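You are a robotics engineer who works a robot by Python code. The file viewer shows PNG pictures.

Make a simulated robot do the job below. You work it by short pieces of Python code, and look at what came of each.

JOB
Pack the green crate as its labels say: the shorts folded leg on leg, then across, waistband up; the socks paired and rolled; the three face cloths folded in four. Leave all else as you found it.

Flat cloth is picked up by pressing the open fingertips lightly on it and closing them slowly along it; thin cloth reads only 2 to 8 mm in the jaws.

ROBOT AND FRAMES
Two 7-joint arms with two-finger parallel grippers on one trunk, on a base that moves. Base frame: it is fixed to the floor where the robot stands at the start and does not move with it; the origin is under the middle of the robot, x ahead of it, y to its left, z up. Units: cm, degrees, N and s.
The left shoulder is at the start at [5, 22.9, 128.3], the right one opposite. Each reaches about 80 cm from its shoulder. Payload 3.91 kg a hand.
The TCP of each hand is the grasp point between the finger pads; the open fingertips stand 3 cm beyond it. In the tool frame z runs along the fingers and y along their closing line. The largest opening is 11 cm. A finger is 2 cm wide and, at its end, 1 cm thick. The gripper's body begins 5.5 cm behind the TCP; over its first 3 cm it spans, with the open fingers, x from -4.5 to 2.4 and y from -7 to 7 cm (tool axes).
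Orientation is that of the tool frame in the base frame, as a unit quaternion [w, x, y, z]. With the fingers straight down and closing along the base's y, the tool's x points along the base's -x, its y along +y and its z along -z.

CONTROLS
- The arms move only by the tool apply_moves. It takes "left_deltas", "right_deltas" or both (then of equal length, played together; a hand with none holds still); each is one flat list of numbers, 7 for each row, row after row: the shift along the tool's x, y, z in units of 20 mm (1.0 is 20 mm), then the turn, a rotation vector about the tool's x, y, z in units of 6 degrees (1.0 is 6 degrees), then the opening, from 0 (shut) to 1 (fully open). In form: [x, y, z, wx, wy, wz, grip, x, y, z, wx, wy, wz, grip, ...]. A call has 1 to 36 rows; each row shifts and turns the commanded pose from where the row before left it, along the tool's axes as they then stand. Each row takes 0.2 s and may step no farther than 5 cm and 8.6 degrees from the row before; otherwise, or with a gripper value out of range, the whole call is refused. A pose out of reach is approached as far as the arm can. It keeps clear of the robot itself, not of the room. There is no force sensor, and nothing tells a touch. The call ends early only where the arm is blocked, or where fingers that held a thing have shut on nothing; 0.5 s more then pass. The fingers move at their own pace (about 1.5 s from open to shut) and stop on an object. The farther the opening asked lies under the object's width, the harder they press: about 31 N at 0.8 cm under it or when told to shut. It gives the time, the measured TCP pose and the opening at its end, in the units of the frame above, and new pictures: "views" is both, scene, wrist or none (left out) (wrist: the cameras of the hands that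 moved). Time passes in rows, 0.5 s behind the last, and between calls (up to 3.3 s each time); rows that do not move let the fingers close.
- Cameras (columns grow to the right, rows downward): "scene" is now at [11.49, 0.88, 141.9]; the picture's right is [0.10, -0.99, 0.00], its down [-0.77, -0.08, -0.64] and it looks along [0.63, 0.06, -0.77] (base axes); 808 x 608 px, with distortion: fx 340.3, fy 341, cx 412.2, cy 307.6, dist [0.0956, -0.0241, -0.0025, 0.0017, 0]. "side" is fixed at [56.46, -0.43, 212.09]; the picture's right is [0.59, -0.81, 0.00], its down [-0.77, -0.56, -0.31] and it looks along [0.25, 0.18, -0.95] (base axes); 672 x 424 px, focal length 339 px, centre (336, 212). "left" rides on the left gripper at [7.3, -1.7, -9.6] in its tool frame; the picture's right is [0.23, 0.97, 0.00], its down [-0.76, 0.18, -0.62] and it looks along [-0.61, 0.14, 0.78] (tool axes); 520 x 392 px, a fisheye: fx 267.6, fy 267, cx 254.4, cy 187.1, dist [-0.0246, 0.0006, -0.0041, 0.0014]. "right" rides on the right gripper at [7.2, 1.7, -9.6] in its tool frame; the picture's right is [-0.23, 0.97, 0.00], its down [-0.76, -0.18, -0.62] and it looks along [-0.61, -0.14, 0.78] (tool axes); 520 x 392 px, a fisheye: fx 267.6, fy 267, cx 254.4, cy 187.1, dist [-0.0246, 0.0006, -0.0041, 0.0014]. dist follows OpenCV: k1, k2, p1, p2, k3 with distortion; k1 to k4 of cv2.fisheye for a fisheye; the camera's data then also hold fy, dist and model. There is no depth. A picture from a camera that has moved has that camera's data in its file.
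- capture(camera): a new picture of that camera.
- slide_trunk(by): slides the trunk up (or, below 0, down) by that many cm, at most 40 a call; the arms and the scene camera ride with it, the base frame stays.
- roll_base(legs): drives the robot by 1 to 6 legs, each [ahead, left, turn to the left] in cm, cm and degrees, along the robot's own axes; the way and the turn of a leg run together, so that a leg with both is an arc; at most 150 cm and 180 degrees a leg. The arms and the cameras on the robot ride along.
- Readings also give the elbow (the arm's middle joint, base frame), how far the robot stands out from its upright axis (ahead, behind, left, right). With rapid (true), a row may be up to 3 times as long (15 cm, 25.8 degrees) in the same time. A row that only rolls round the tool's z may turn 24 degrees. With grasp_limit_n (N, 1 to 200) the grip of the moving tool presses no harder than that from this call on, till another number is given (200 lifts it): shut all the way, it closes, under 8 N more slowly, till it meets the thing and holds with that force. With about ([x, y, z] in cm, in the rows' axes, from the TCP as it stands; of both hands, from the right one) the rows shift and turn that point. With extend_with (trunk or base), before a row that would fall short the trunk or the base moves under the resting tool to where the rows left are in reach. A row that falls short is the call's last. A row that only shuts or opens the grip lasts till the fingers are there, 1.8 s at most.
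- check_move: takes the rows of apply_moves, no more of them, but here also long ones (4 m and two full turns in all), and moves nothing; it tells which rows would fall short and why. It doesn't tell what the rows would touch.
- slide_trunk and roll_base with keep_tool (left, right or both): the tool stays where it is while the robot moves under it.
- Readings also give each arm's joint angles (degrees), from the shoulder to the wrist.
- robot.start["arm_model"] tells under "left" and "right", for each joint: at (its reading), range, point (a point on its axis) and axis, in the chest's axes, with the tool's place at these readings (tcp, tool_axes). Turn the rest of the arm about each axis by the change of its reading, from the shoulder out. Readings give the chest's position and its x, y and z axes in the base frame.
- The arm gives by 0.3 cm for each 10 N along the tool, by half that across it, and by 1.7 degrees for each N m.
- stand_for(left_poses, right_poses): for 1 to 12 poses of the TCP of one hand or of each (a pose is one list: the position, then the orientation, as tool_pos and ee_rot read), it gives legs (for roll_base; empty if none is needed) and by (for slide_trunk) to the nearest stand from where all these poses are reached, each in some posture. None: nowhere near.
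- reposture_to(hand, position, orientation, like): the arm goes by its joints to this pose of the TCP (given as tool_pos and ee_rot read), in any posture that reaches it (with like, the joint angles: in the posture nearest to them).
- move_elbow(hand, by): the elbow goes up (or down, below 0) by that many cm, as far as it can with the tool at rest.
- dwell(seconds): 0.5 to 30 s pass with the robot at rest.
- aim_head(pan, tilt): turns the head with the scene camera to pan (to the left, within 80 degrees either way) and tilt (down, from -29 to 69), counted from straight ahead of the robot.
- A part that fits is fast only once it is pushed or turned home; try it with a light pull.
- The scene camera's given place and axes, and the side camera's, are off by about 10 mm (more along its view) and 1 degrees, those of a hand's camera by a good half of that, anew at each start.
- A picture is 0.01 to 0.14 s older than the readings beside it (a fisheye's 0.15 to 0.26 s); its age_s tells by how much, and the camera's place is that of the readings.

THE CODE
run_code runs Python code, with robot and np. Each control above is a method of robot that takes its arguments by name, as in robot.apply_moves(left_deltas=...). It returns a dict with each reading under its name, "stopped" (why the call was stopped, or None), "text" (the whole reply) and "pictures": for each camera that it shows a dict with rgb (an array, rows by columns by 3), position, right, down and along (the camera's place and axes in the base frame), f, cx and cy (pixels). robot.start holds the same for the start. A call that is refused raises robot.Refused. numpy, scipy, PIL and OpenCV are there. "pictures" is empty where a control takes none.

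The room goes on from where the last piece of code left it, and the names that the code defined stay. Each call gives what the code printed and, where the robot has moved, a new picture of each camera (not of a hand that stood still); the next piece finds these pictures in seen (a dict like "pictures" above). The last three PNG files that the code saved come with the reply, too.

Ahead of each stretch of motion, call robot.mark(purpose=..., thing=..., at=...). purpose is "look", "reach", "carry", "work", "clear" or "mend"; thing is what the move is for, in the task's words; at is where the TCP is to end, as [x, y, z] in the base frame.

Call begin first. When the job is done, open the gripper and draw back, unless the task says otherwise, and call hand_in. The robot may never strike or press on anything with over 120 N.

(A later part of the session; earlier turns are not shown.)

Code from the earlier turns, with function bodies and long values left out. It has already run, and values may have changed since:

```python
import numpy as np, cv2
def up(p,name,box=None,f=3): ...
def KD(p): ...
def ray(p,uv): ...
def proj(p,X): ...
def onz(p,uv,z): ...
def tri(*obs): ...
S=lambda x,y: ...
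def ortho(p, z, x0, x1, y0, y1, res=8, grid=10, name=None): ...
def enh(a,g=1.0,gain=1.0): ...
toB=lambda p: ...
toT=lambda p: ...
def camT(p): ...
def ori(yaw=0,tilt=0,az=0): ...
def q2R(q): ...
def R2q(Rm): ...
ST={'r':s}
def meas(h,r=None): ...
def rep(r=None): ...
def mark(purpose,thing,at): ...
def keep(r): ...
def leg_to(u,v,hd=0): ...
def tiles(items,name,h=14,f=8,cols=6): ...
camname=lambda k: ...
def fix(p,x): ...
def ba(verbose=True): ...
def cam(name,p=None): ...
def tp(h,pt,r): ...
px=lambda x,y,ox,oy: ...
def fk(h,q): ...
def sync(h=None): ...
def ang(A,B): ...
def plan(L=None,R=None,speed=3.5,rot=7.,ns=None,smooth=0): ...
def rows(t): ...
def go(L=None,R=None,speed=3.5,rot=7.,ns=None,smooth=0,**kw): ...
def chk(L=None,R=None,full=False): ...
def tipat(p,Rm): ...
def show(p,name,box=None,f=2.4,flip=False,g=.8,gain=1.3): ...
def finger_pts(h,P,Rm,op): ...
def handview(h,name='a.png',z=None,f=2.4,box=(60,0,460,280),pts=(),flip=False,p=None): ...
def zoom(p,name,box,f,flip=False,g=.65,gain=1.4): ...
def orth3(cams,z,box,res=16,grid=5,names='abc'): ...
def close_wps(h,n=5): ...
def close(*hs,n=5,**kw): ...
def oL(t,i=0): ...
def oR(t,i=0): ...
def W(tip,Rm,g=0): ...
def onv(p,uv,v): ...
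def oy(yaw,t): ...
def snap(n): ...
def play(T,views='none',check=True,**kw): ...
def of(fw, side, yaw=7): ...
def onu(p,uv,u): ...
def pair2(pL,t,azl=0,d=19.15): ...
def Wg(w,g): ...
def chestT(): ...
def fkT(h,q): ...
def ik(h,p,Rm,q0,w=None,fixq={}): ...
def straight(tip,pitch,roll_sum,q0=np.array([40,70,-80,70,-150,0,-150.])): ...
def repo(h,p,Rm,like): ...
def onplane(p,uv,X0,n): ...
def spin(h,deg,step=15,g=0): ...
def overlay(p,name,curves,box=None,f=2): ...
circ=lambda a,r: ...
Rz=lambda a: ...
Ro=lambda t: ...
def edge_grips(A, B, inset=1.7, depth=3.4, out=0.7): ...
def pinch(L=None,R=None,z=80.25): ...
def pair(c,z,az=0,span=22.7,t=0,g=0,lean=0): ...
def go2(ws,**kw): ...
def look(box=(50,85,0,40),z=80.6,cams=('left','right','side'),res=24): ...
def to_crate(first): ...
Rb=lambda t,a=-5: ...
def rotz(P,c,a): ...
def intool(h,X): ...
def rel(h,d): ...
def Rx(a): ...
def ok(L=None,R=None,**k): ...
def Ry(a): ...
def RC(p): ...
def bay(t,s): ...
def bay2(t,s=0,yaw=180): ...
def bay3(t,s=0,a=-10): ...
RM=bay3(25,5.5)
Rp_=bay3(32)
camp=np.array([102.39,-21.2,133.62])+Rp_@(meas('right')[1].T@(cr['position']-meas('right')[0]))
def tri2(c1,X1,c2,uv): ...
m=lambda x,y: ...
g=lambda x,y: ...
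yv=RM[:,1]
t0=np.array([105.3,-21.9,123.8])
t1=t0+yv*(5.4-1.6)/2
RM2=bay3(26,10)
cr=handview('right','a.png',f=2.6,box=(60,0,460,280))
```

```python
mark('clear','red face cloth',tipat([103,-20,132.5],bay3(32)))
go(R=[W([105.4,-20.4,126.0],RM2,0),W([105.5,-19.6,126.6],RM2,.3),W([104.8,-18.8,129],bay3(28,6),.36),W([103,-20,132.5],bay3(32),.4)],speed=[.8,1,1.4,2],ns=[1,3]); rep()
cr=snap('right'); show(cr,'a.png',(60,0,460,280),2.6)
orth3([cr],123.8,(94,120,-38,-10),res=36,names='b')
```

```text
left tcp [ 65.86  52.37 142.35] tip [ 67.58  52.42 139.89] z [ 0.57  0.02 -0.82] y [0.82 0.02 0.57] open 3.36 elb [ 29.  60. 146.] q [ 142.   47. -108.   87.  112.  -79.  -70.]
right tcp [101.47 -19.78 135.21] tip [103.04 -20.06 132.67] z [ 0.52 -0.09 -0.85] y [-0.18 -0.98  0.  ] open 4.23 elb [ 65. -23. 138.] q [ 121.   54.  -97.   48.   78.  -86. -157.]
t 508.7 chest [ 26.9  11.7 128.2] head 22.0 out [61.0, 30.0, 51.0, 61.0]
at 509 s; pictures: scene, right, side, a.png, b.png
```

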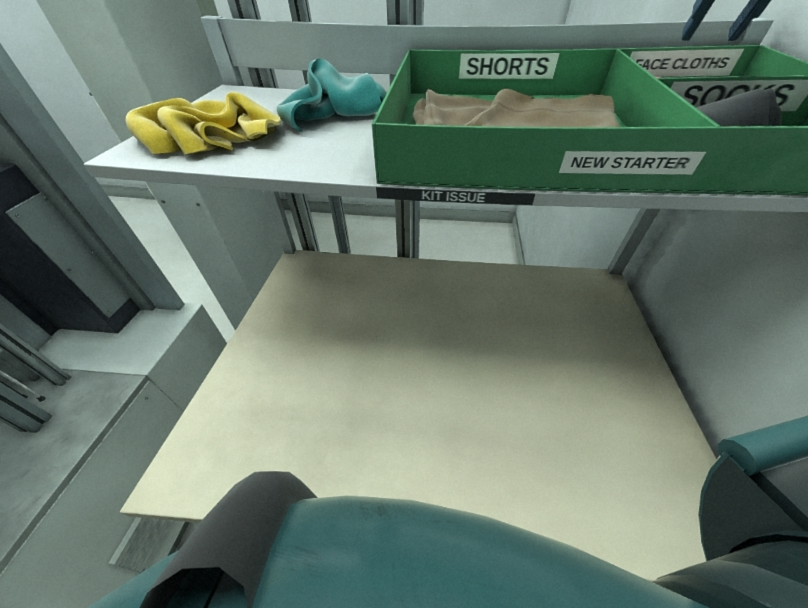

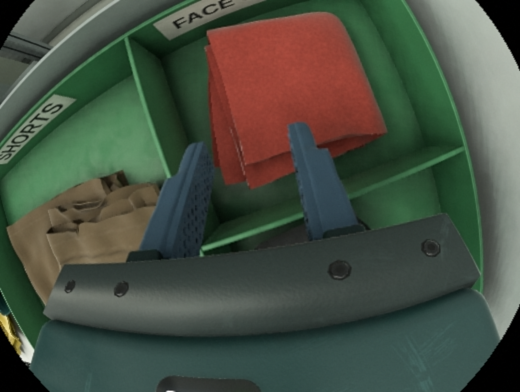

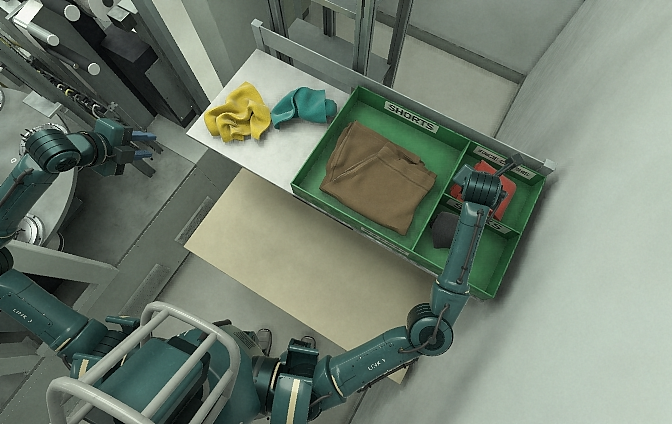

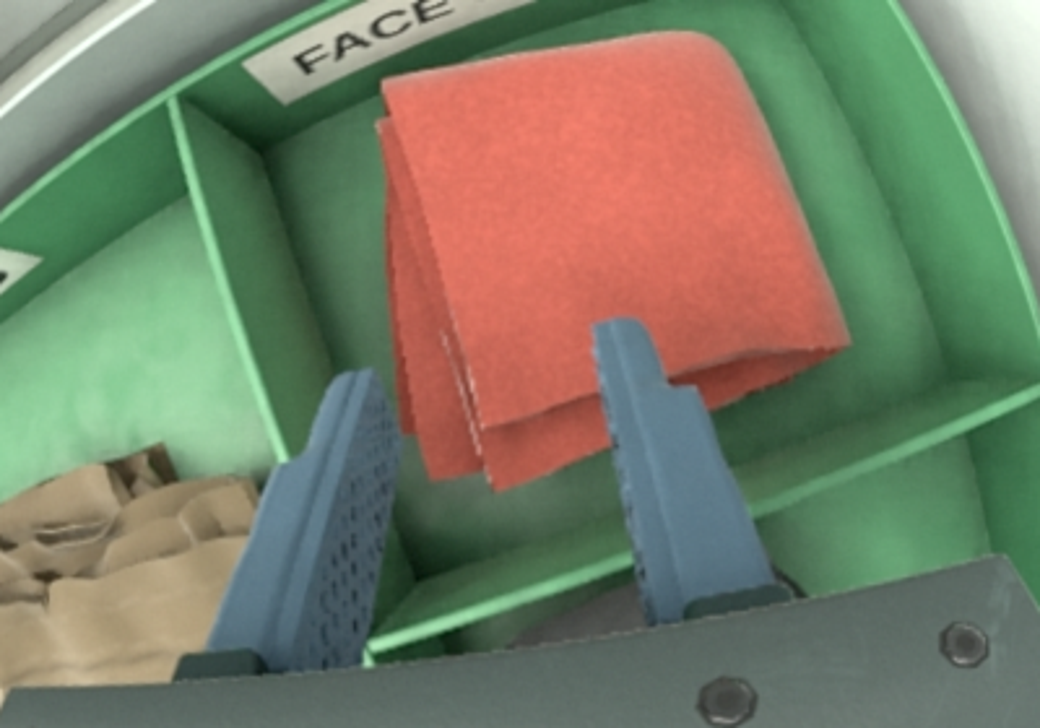

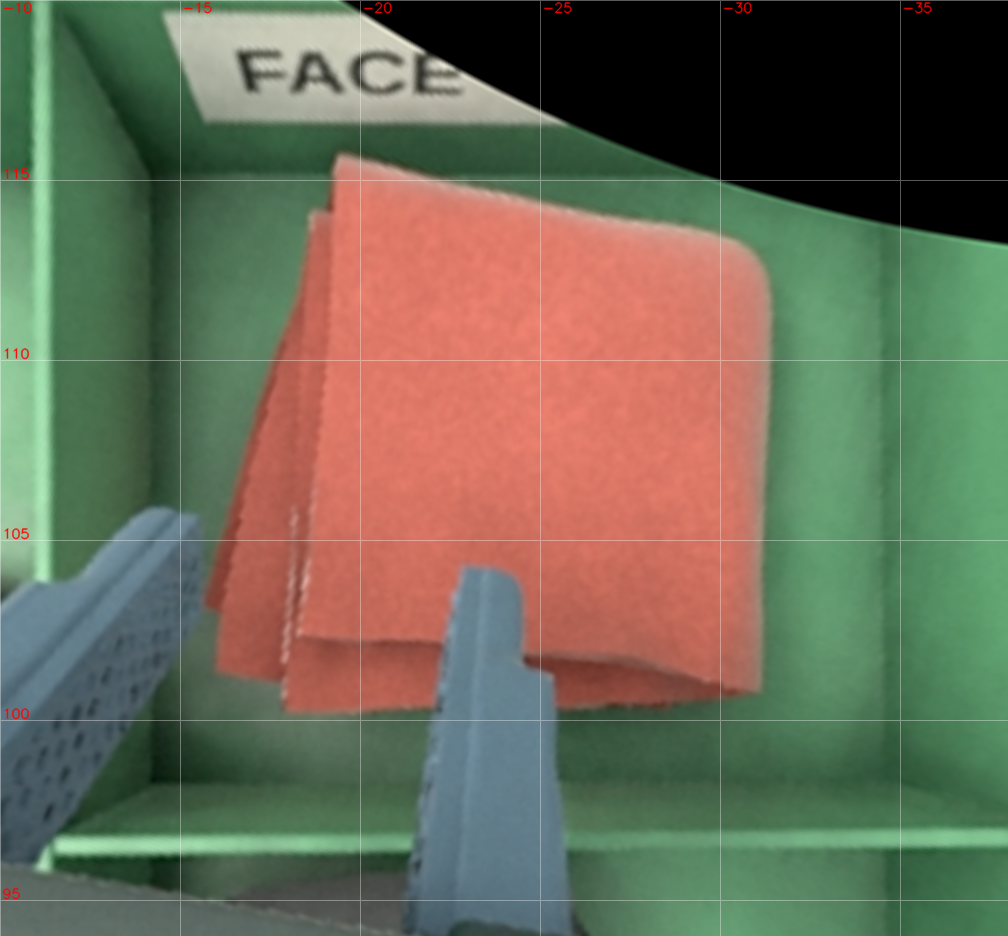

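```python
cl=snap('left'); sc=snap('scene'); sd=snap('side')
ml=zoom(cl,'a.png',(240,15,380,215),6); ms=zoom(sc,'b.png',(110,40,400,180),4.5); md=zoom(sd,'c.png',(190,65,350,155),8)
```

```text
at 509 s; pictures: a.png, b.png, c.png
```

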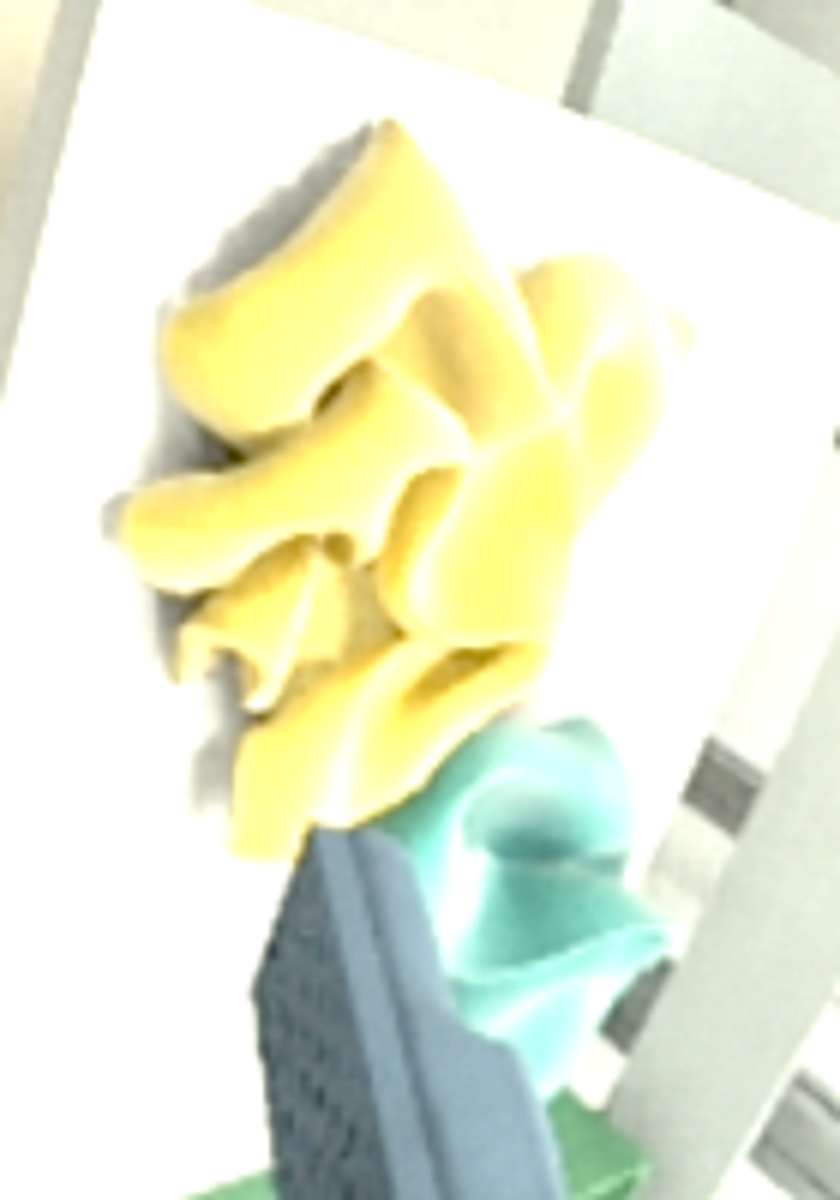

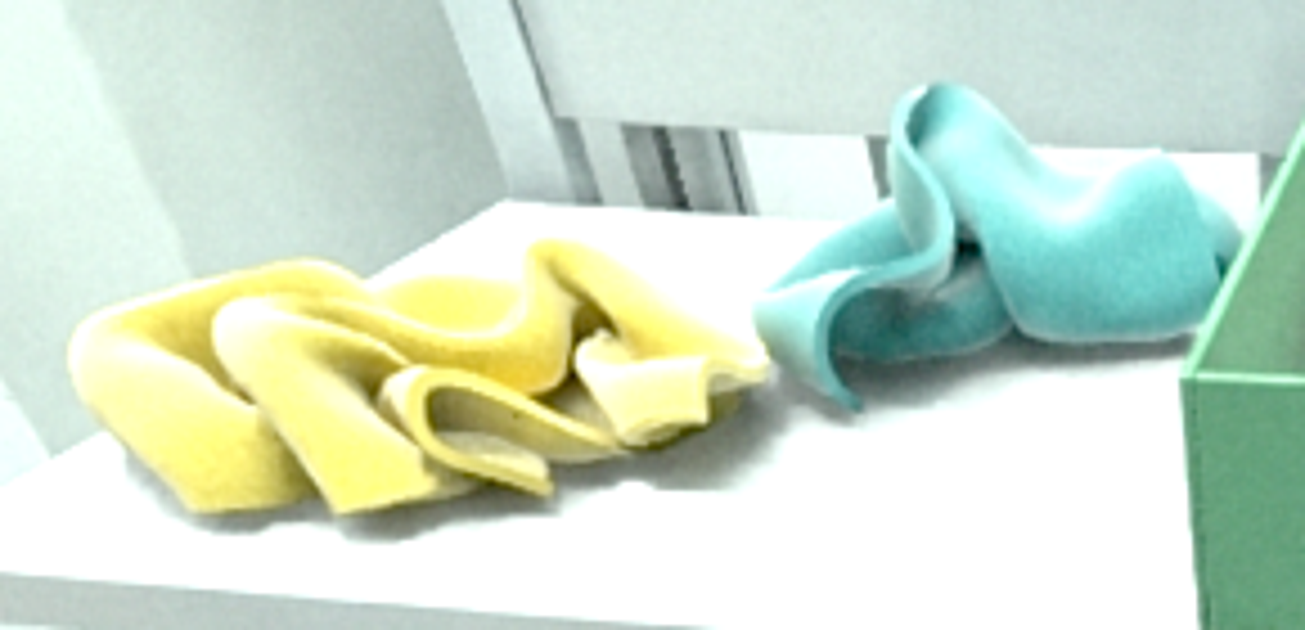

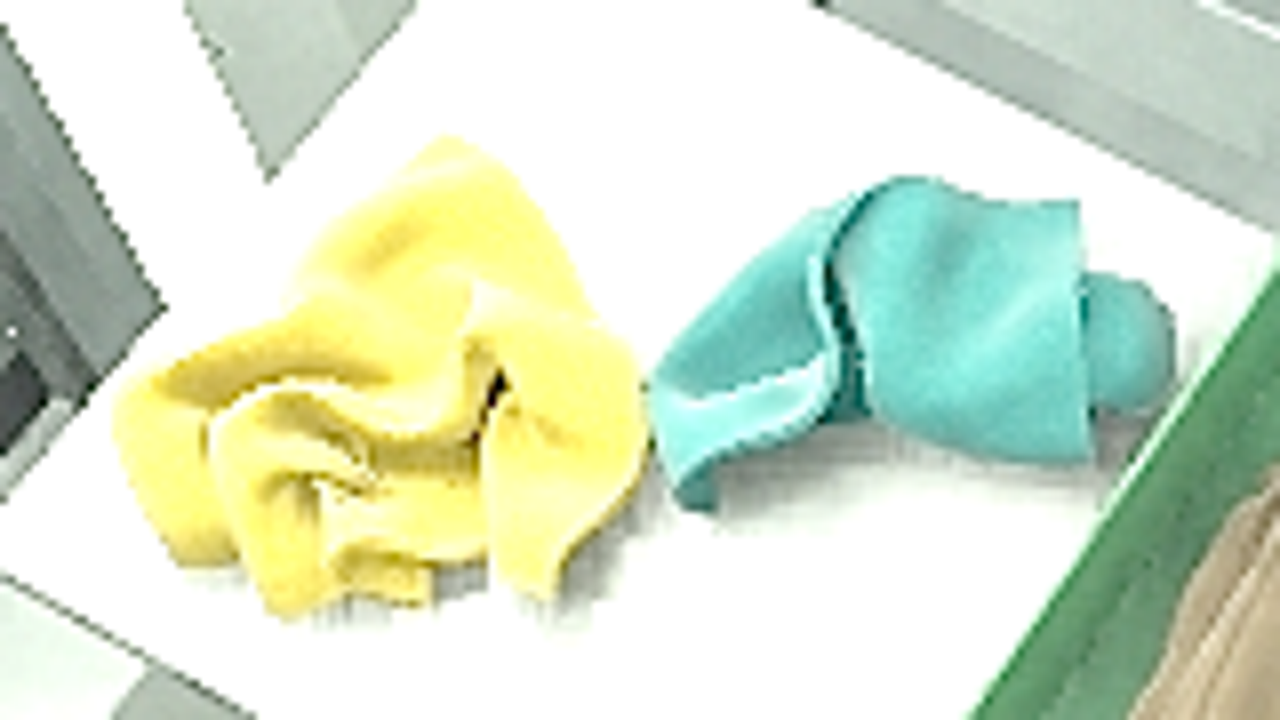

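```python
def avg(name,n=4):
    ps=[snap(name) for _ in range(n)]; p=dict(ps[0]); p['rgb']=np.mean([q['rgb'] for q in ps],0).astype(np.uint8); return p
cl=avg('left'); sc=avg('scene'); sd=avg('side')
ml=zoom(cl,'a.png',(250,25,370,175),8,g=1.1,gain=1.15); ms=zoom(sc,'b.png',(115,75,295,170),7.5,g=1.1,gain=1.2); md=zoom(sd,'c.png',(195,75,285,150),13,g=1.2,gain=1.15)
```

```text
at 509 s; pictures: a.png, b.png, c.png
```

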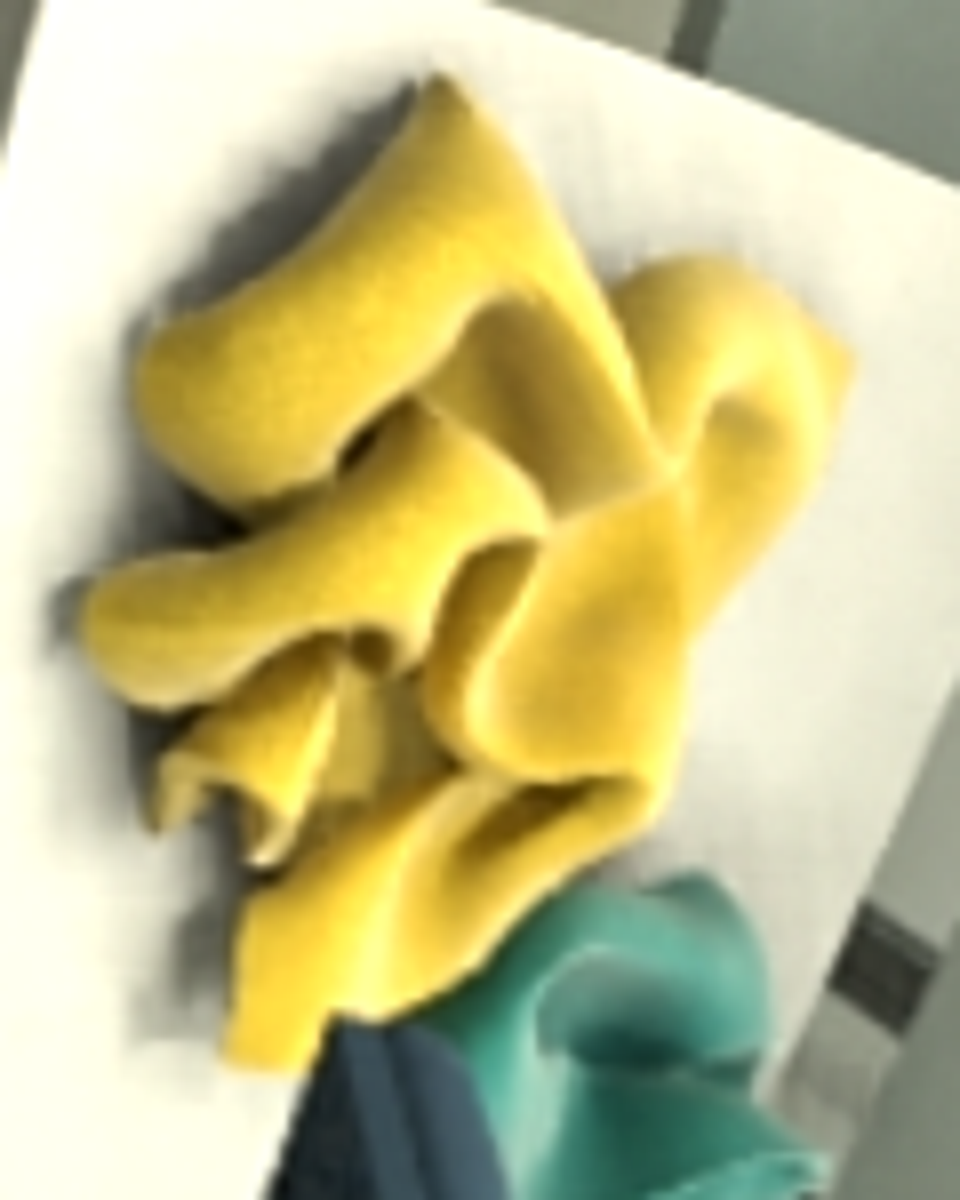

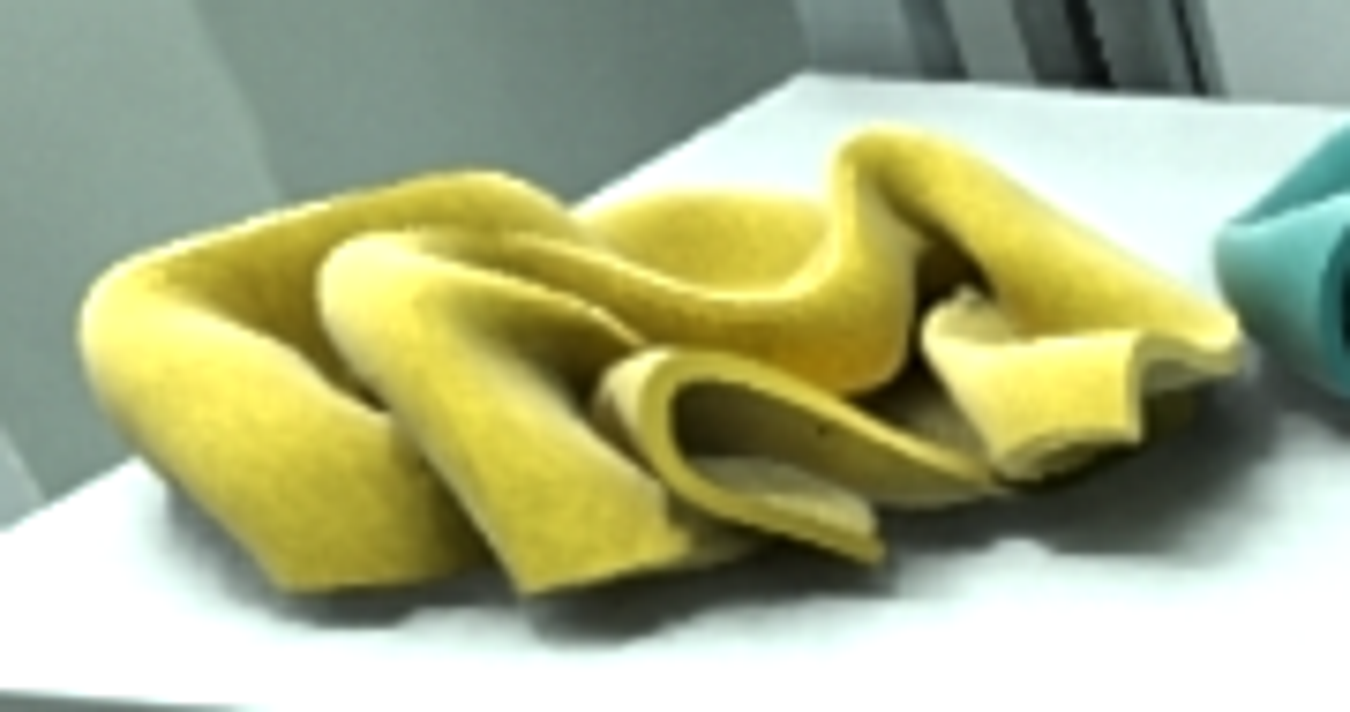

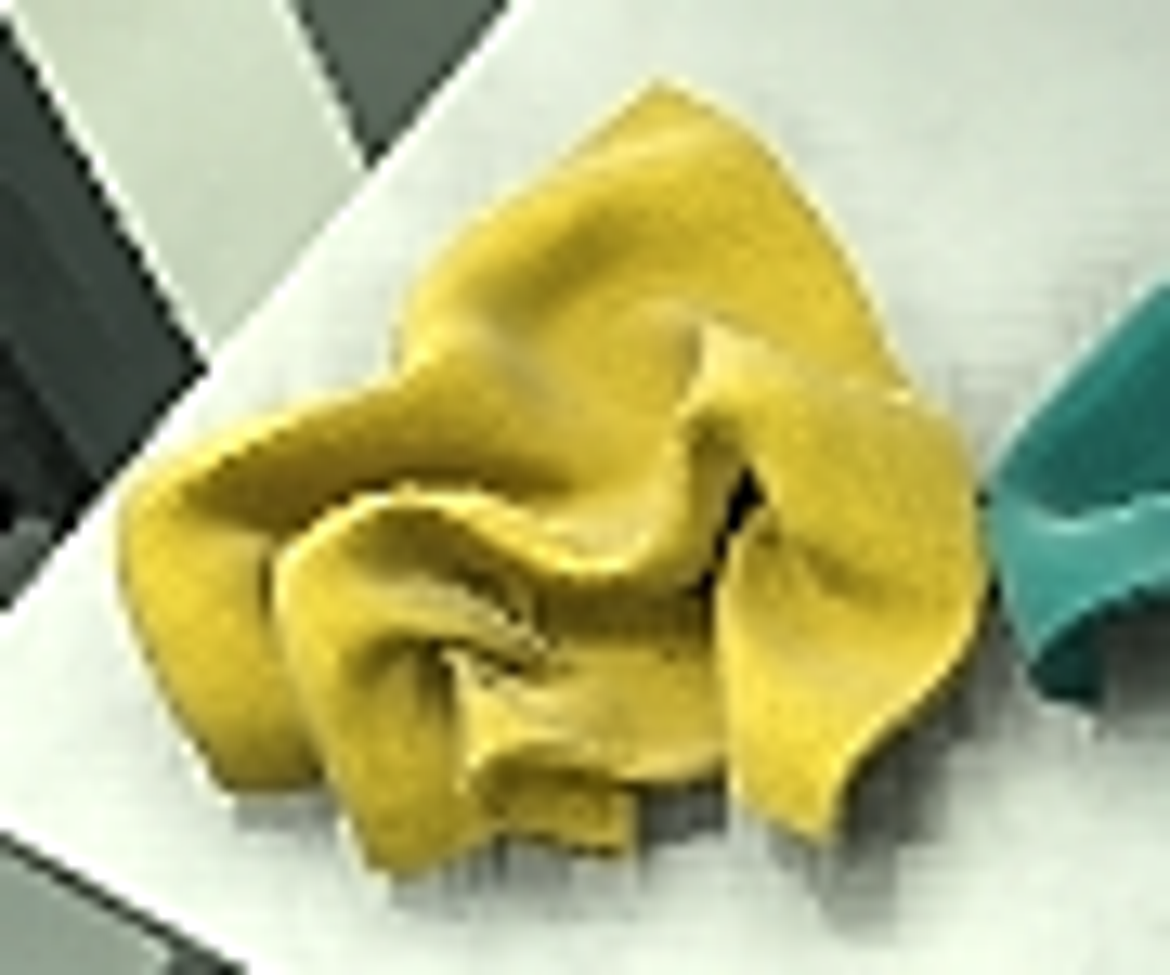

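```python
def t3(a=None,b=None,c=None):
    o=[(cl,ml(*a))] if a else []
    if b: o.append((sc,ms(*b)))
    if c: o.append((sd,md(*c)))
    return tri(*o)
for n,a,b,c in (('Y1',(155,833),(882,560),(628,853)),('Y1 edge back',(215,800),(872,512),(632,795)),('loop top',(262,862),(668,352),(478,768)),('Y2',(225,1062),(1137,441),(826,840)),('Y2 left',(242,900),(1005,475),(735,790)),('Y2 up',None,(1137,340),(852,760)),('Y2 right',None,(1240,350),(960,640)),('Y3',(857,355),None,(665,83)),('knee',(82,620),(530,595),(385,878))):
    print(n,t3(a,b,c))
orth3([sd,cl],124.5,(76,118,18,66),res=24,names='ab')
```

```text
Y1 (array([ 85.83,  43.75, 122.53]), [array([ 3.3, -0.3]), array([0.8, 0.6]), array([-0.3,  1.5])])
Y1 edge back (array([ 87.04,  44.44, 122.75]), [array([3.9, 0.2]), array([0.6, 1.6]), array([-0.3,  1.5])])
loop top (array([ 84.59,  45.46, 126.41]), [array([ 3.5, -0.8]), array([-0.3, -0.3]), array([0.3, 1.9])])
Y2 (array([ 87.96,  39.2 , 124.15]), [array([ 2.6, -0.2]), array([0.3, 0.6]), array([-0.1,  1.3])])
Y2 left (array([ 88.28,  42.28, 123.11]), [array([3.6, 0.3]), array([0.4, 1.6]), array([-0.2,  1.4])])
Y2 up (array([ 89.88,  39.56, 125.28]), [array([0.5, 0.1]), array([-0.2, -0.1])])
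Y2 right (array([ 94.38,  39.9 , 123.71]), [array([-0.6, -0.2]), array([0.3, 0.1])])
Y3 (array([104.25,  55.91, 121.46]), [array([ 2.3, -0.5]), array([0.6, 1.5])])
knee (array([ 82.38,  48.23, 122.79]), [array([3.6, 0.2]), array([2.1, 1.6]), array([-0.9,  1.1])])
at 509 s; pictures: a.png, b.png
```

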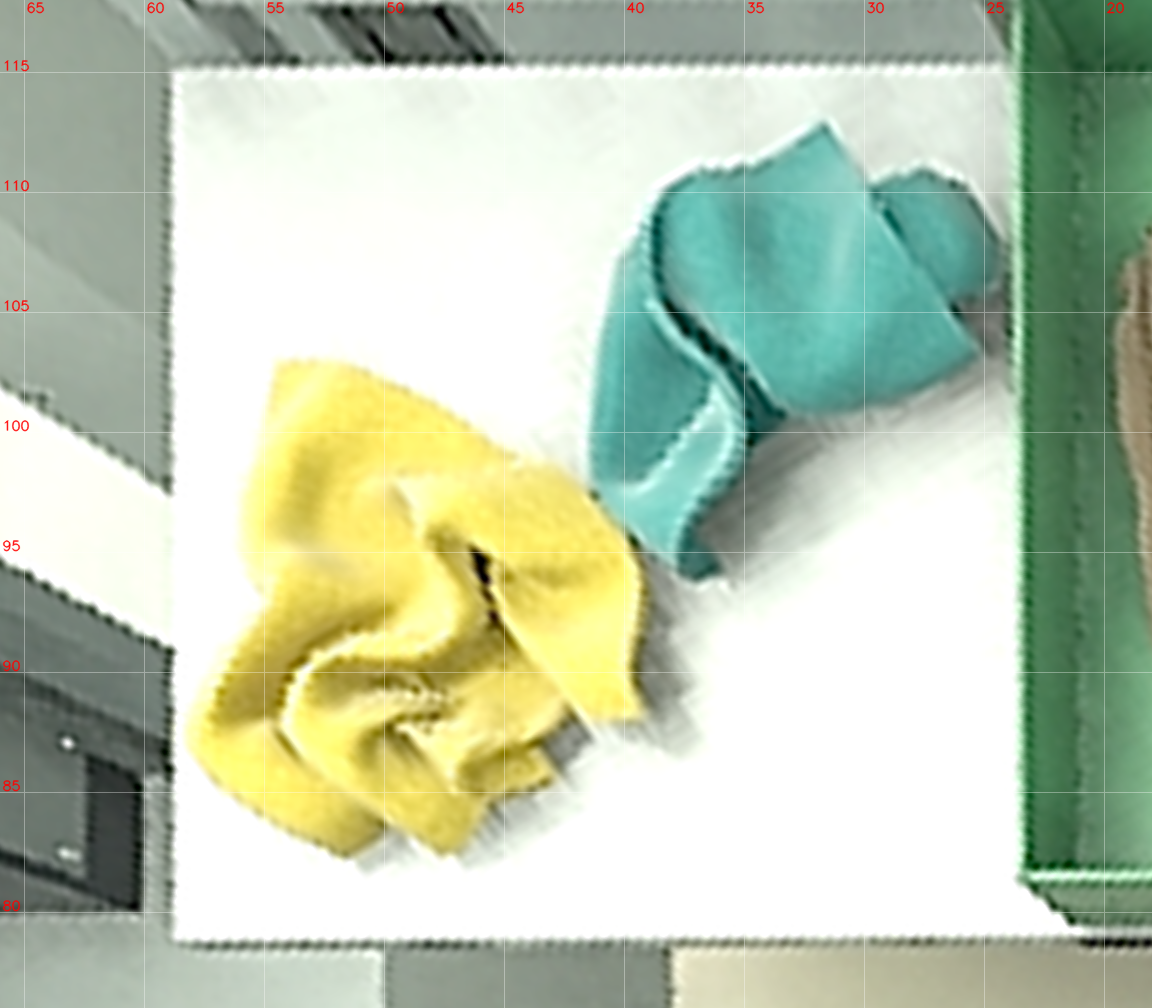

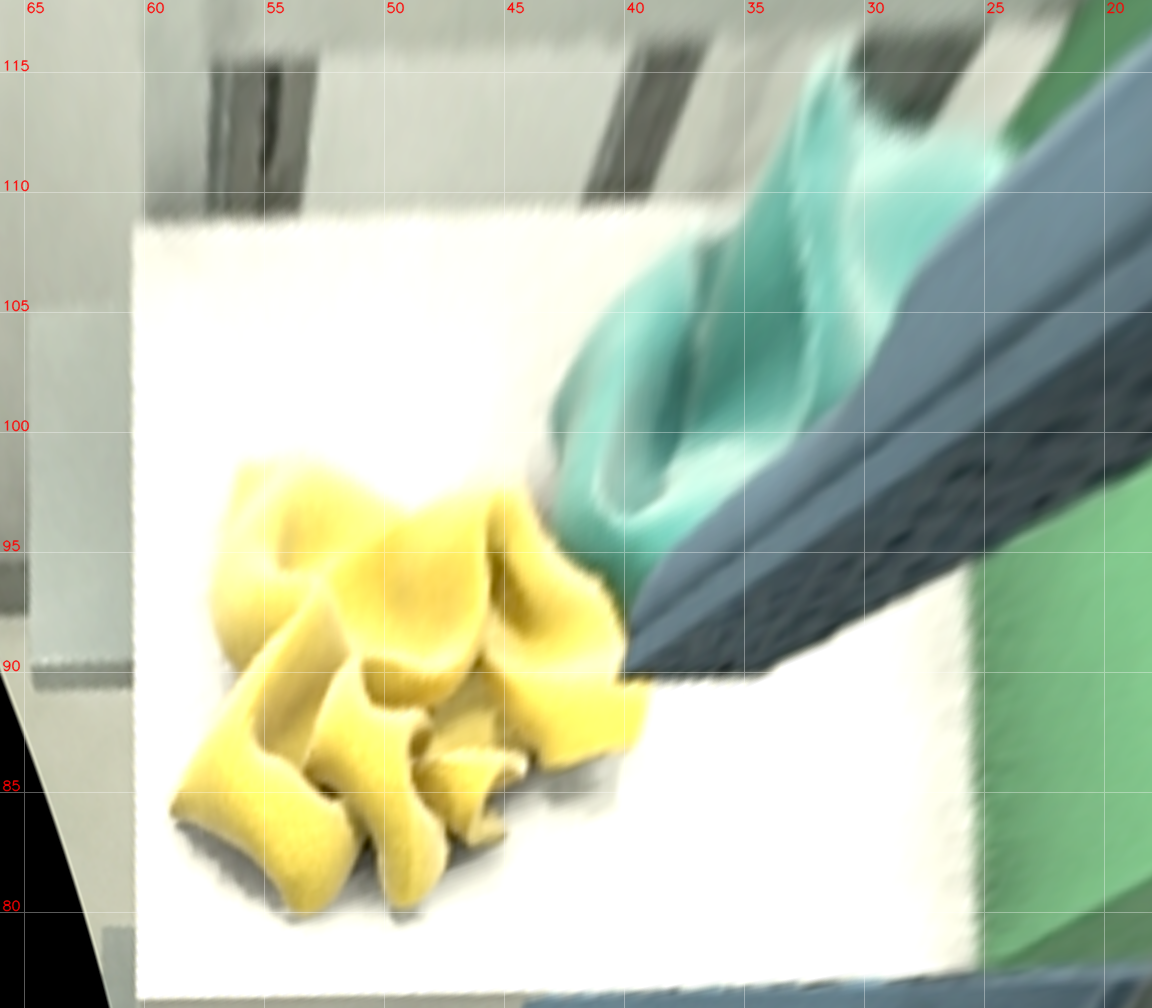

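```python
RY=ori(42-90,57,42); zt=RY[:,2]
tgt=np.array([90.4,41.3,124.95])
RRn=Rz(22)@ori(90,30,20)
wl=[W([78,36,132.5],ori(-55,50,30),.38),W(tgt-zt*5.5+[0,0,-.8],RY,.38)]
wr=[W([94,-12,138.5],ori(150,34,0),.4),W([78,-2,138],RRn,.4)]
qL=np.array(ST['r']['left_joint angles'])
for w in wl+[W(tgt,RY)]: print(ik('left',w[0],w[1],qL))
print(ok(L=wl+[W(tgt,RY,.38)],R=wr), wl[1][0]+3*zt)
```

```text
(array([ 136.,   13., -112.,   93.,   83.,  -74.,    2.]), np.float64(0.0), np.float64(0.0), array([ 41.,  48., 150.]))
(array([ 123.,   -2., -119.,   70.,   73.,  -74.,    4.]), np.float64(0.0), np.float64(0.0), array([ 49.,  42., 144.]))
(array([ 118.,   -3., -122.,   61.,   72.,  -68.,   -0.]), np.float64(0.0), np.float64(0.0), array([ 50.,  42., 142.]))
(True, 'every row is in reach') [ 86.97  38.21 127.15]
at 509 s; pictures: scene, side
```

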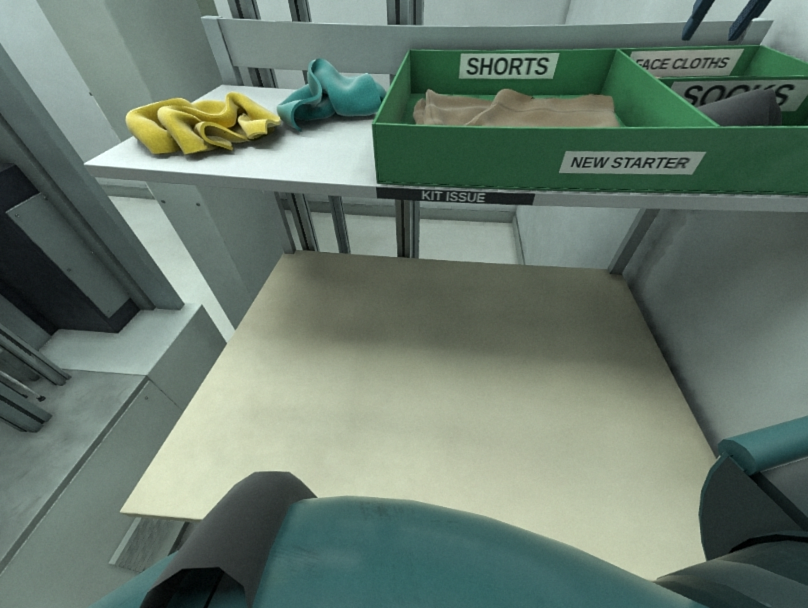

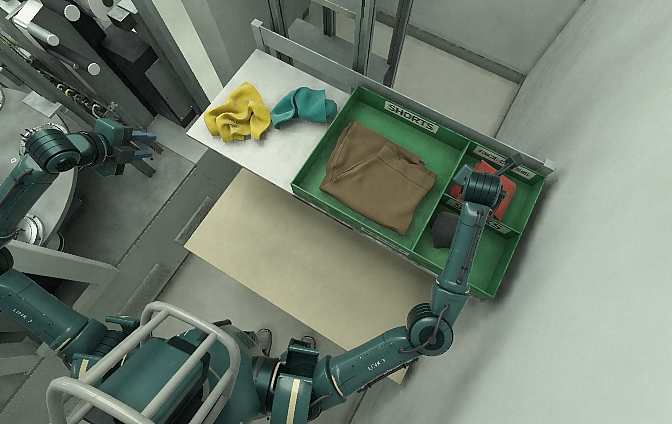

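```python
wl=[W([77,36,133],ori(-55,50,30),.38),W([84.5,36.6,127.3],RY,.38),W([87.2,38.5,125.5],RY,.38)]
wr=[W([94,-12,138.5],ori(150,34,0),.4),W([82,-5,138.3],ori(125,32,25),.4),W([78,-2,138],RRn,.4)]
mark('reach','yellow face cloth, corner',tipat([90.4,41.3,125],RY))
go(L=wl,R=wr,speed=[3.5,3,1.5],rot=8); rep()
cl=snap('left'); sc=snap('scene')
show(cl,'a.png',(60,0,460,280),2.8,g=1,gain=1.1); show(sc,'b.png',(150,40,380,200),5,g=1,gain=1.15)
print(intool('left',[87.96,39.2,124.15]), proj(cl,[87.96,39.2,124.15]))
```

```text
left tcp [ 85.29  36.83 127.18] tip [ 87.16  38.51 125.54] z [ 0.62  0.56 -0.55] y [0.41 0.37 0.84] open 4.06 elb [ 48.  41. 145.] q [ 125.   -4. -126.   71.   77.  -69.    7.]
right tcp [ 76.86  -3.04 140.69] tip [ 77.98  -2.03 138.1 ] z [ 0.37  0.34 -0.86] y [-0.83 -0.29 -0.47] open 4.23 elb [ 60. -30. 138.] q [ 132.   68.  -84.  102.  107. -101.  -50.]
t 512.3 chest [ 27.   11.7 128.2] head 22.0 out [68.0, 30.0, 30.0, 57.0]
[-0.02 -0.59  1.64] [[245.75 142.53]]
at 512 s; pictures: scene, right, left, side, a.png, b.png
```

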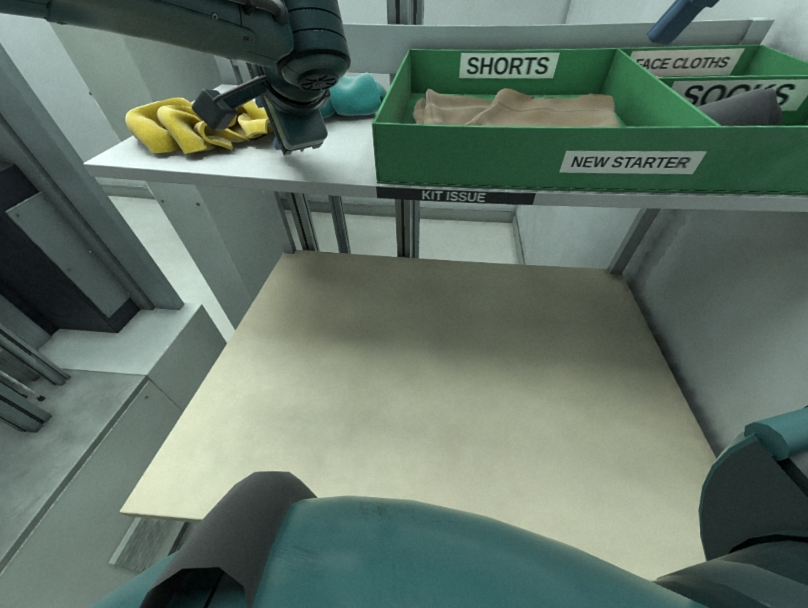

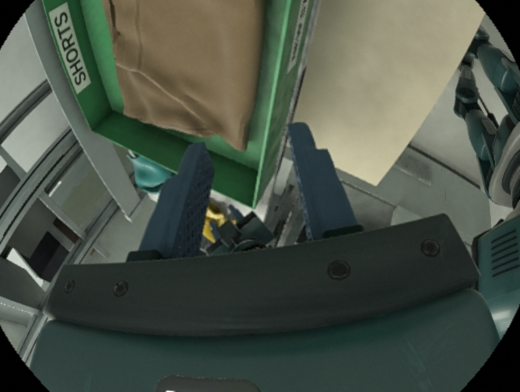

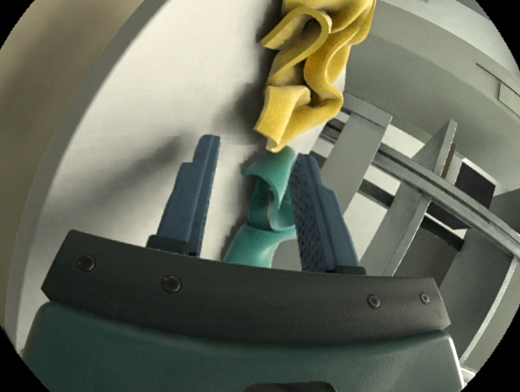

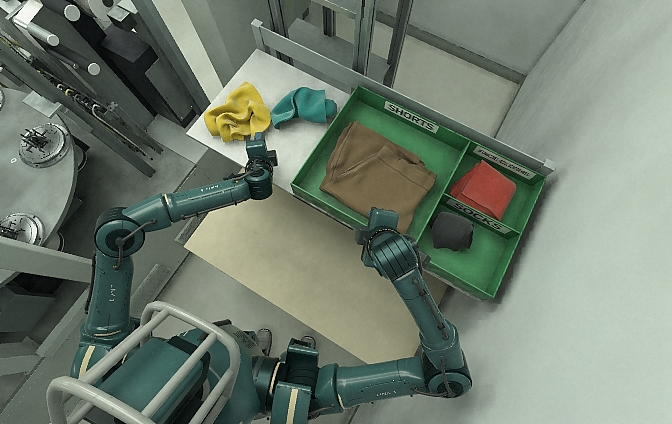

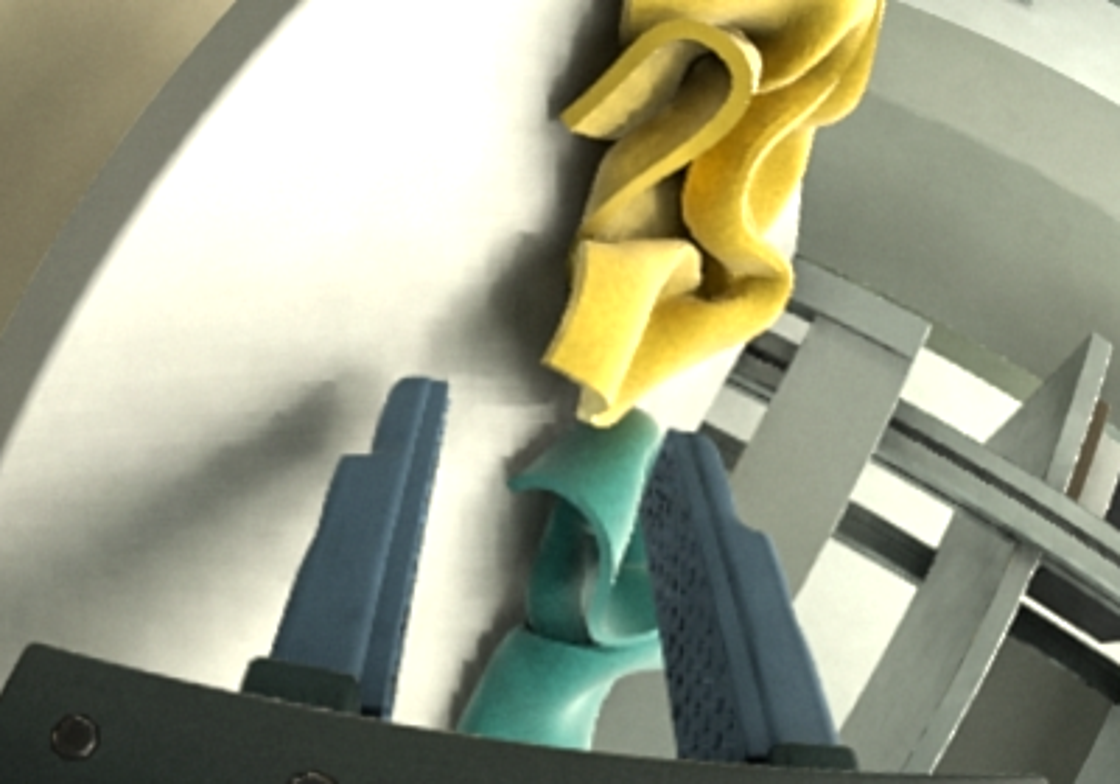

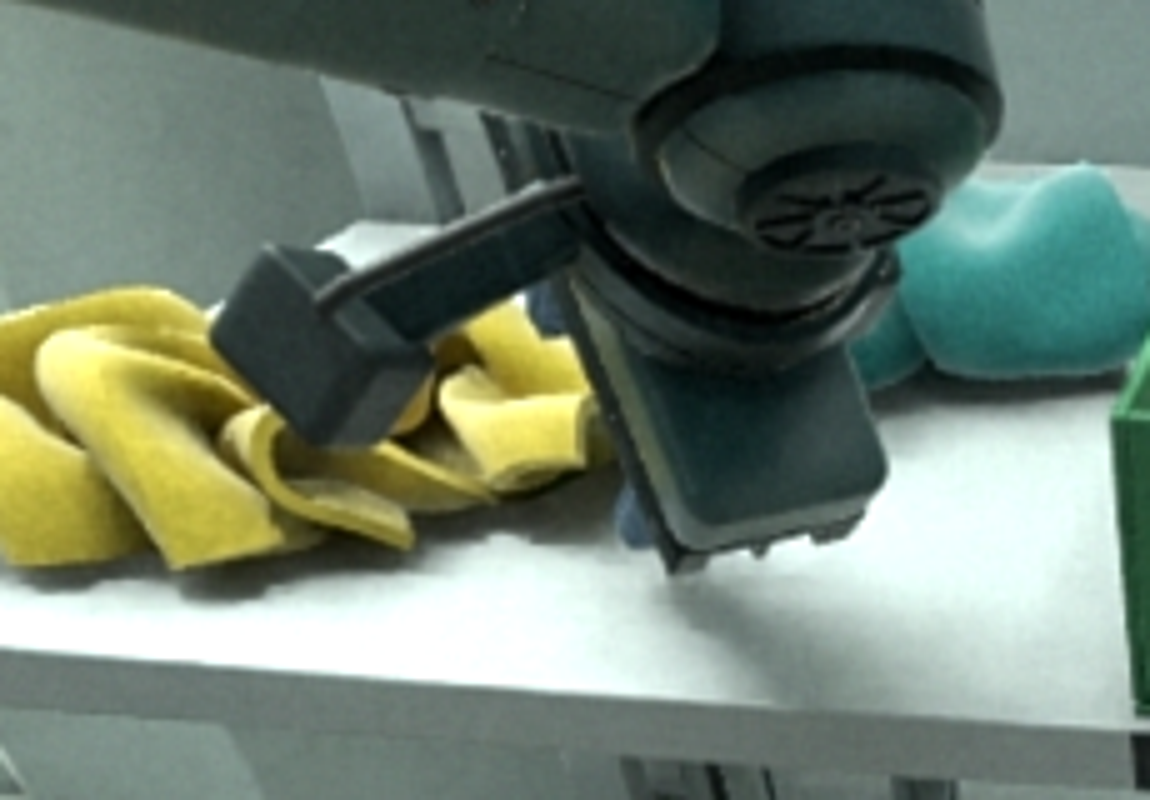

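```python
m1=lambda x,y:(x/2.8+60-.5,y/2.8-.5); m2=lambda x,y:(x/5+150-.5,y/5+40-.5)
for n,a,b,c in (('C',(543,363),(585,467),(826,840)),('A',(583,243),(500,490),(735,790)),('B',(612,400),(585,398),(852,760)),('Y1',(563,122),(412,547),(628,853))):
    X,e=tri((cl,m1(*a)),(sd,md(*c))); X2,e2=tri((cl,m1(*a)),(sc,m2(*b)))
    print(n,X,e,intool('left',X),'|',X2,e2,intool('left',X2))
# lower finger shadow / shelf level
print(cl['position'])
```

```text
C [ 88.55  40.   123.68] [array([-4.2,  2.7]), array([-0.8, -0.7])] [ 0.18 -0.45  2.72] | [ 90.79  40.75 122.98] [array([1.7, 1.9]), array([-0.2,  1.3])] [-0.76  0.14  4.91]
A [ 88.82  43.12 122.73] [array([-4.3,  3.4]), array([-1.1, -0.6])] [2.32 0.   5.15] | [ 91.82  44.53 121.61] [array([1.5, 4.4]), array([-1.4,  2. ])] [1.37 0.8  8.42]
B [ 90.07  40.19 124.93] [array([-5.7,  3.9]), array([-1.3, -0.9])] [-0.7   1.28  3.09] | [ 93.41  41.4  124.05] [array([0.7, 0.4]), array([0.1, 0.5])] [-2.03  2.34  6.33]
Y1 [ 86.46  44.76 121.83] [array([-4. ,  3.8]), array([-1.2, -0.4])] [ 5.12 -1.11  5.09] | [ 85.56  44.1  122.63] [array([-2.2,  5.5]), array([-2.8,  0.3])] [ 5.23 -1.04  3.72]
[ 73.85  36.7  130.68]
at 512 s; pictures: none, as the robot has not moved
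```

```python
d=np.array([np.cos(np.radians(40)),np.sin(np.radians(40)),0]); p0=np.array([87.2,38.5,124.95])
go(L=[W(p0+d*1.2,RY,.38),W(p0+d*5.2,RY,.38)],speed=1.1); rep()
cl=snap('left'); show(cl,'a.png',(60,0,460,280),2.8,g=1,gain=1.1)
```

```text
left tcp [ 89.29  40.17 126.62] tip [ 91.16  41.84 124.98] z [ 0.63  0.56 -0.55] y [0.41 0.36 0.84] open 4.06 elb [ 50.  42. 142.] q [ 118.   -4. -124.   58.   74.  -66.   -2.]
right tcp [ 76.92  -3.03 140.71] tip [ 78.04  -2.02 138.12] z [ 0.37  0.34 -0.86] y [-0.83 -0.29 -0.47] open 4.23 elb [ 60. -30. 138.] q [ 132.   68.  -84.  102.  107. -101.  -50.]
t 513.8 chest [ 27.   11.7 128.3] head 22.0 out [73.0, 30.0, 30.0, 57.0]
at 514 s; pictures: scene, left, side, a.png
```

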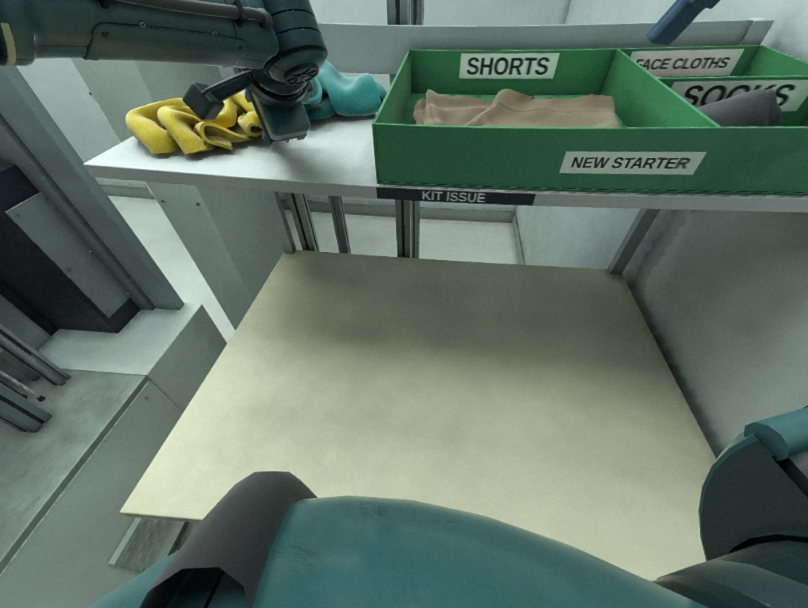

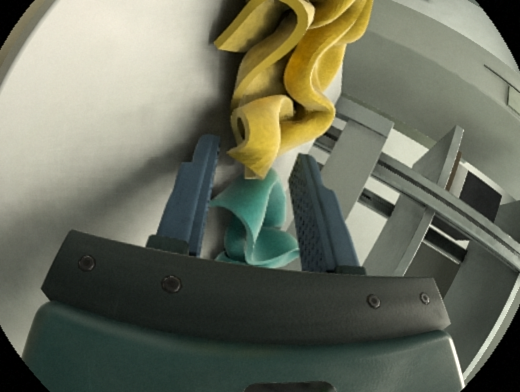

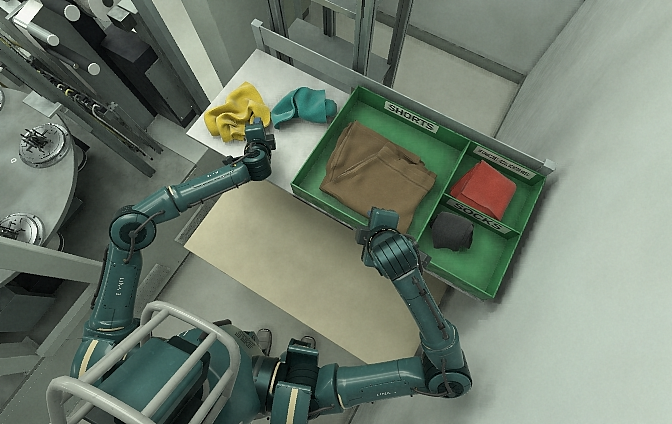

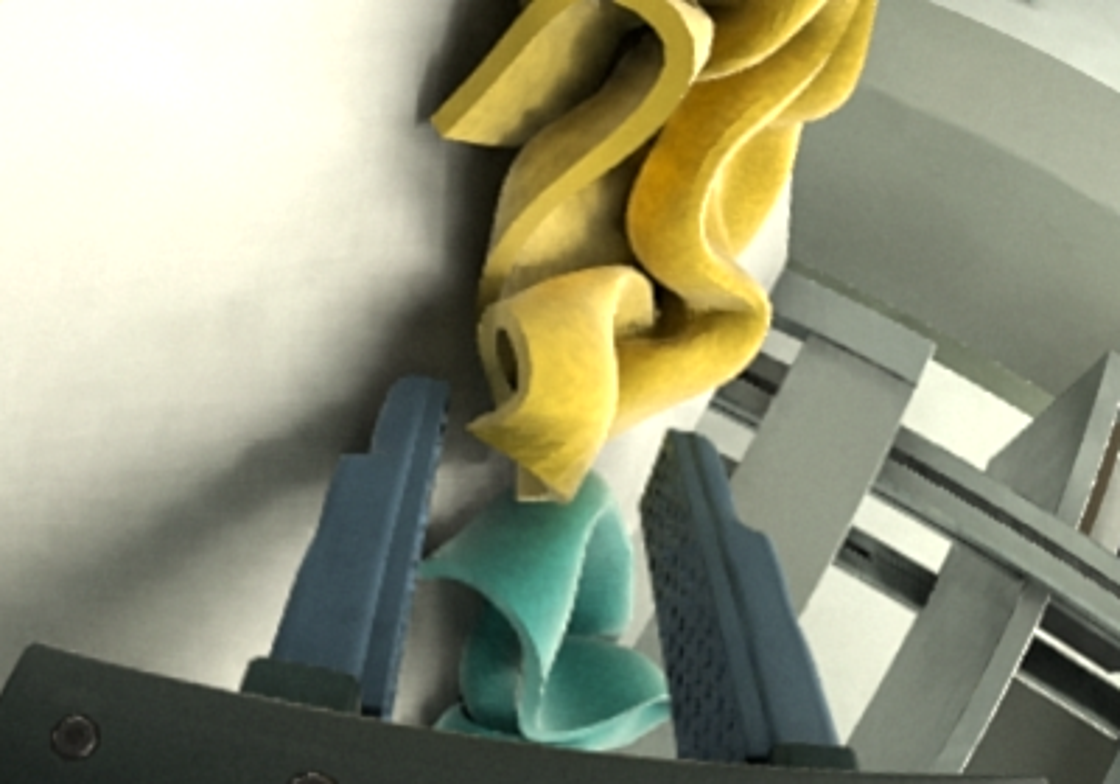

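```python
P,Rm_=meas('left'); o=intool('left',cl['position']); print('cam',o)
for n,px in (('C',(468,428)),('B',(570,498)),('ridge',(612,400)),('A',(482,322)),('padtip near',(445,382)),('upper tip near',(668,432)),('upper tip far',(641,500))):
    dd=Rm_.T@ray(cl,m1(*px))[0]
    print(n,[ (o+dd*(x-o[0])/dd[0]).round(1) for x in (1,0,-1)])
show(cl,'a.png',(190,70,340,200),7,g=1,gain=1.1); sd2=avg('side'); show(sd2,'b.png',(215,90,295,160),13,g=1.1,gain=1.15)
```

```text
cam [  7.55  -1.77 -12.11]
C [array([ 1. , -1.6, -1.5]), array([ 0. , -1.6,  0.2]), array([-1. , -1.6,  1.8])]
B [array([ 1. ,  0.1, -2.9]), array([ 0. ,  0.4, -1.5]), array([-1. ,  0.7, -0.1])]
ridge [array([1. , 1. , 0.6]), array([0. , 1.4, 2.5]), array([-1. ,  1.9,  4.4])]
A [array([ 1. , -1.7,  3. ]), array([ 0. , -1.7,  5.3]), array([-1. , -1.7,  7.6])]
padtip near [array([ 1. , -2.2, -0. ]), array([ 0. , -2.2,  1.8]), array([-1. , -2.3,  3.7])]
upper tip near [array([ 1. ,  2. , -0.2]), array([0. , 2.6, 1.6]), array([-1. ,  3.2,  3.4])]
upper tip far [array([ 1. ,  1.3, -2.6]), array([-0. ,  1.7, -1.1]), array([-1. ,  2.2,  0.3])]
at 514 s; pictures: a.png, b.png
```

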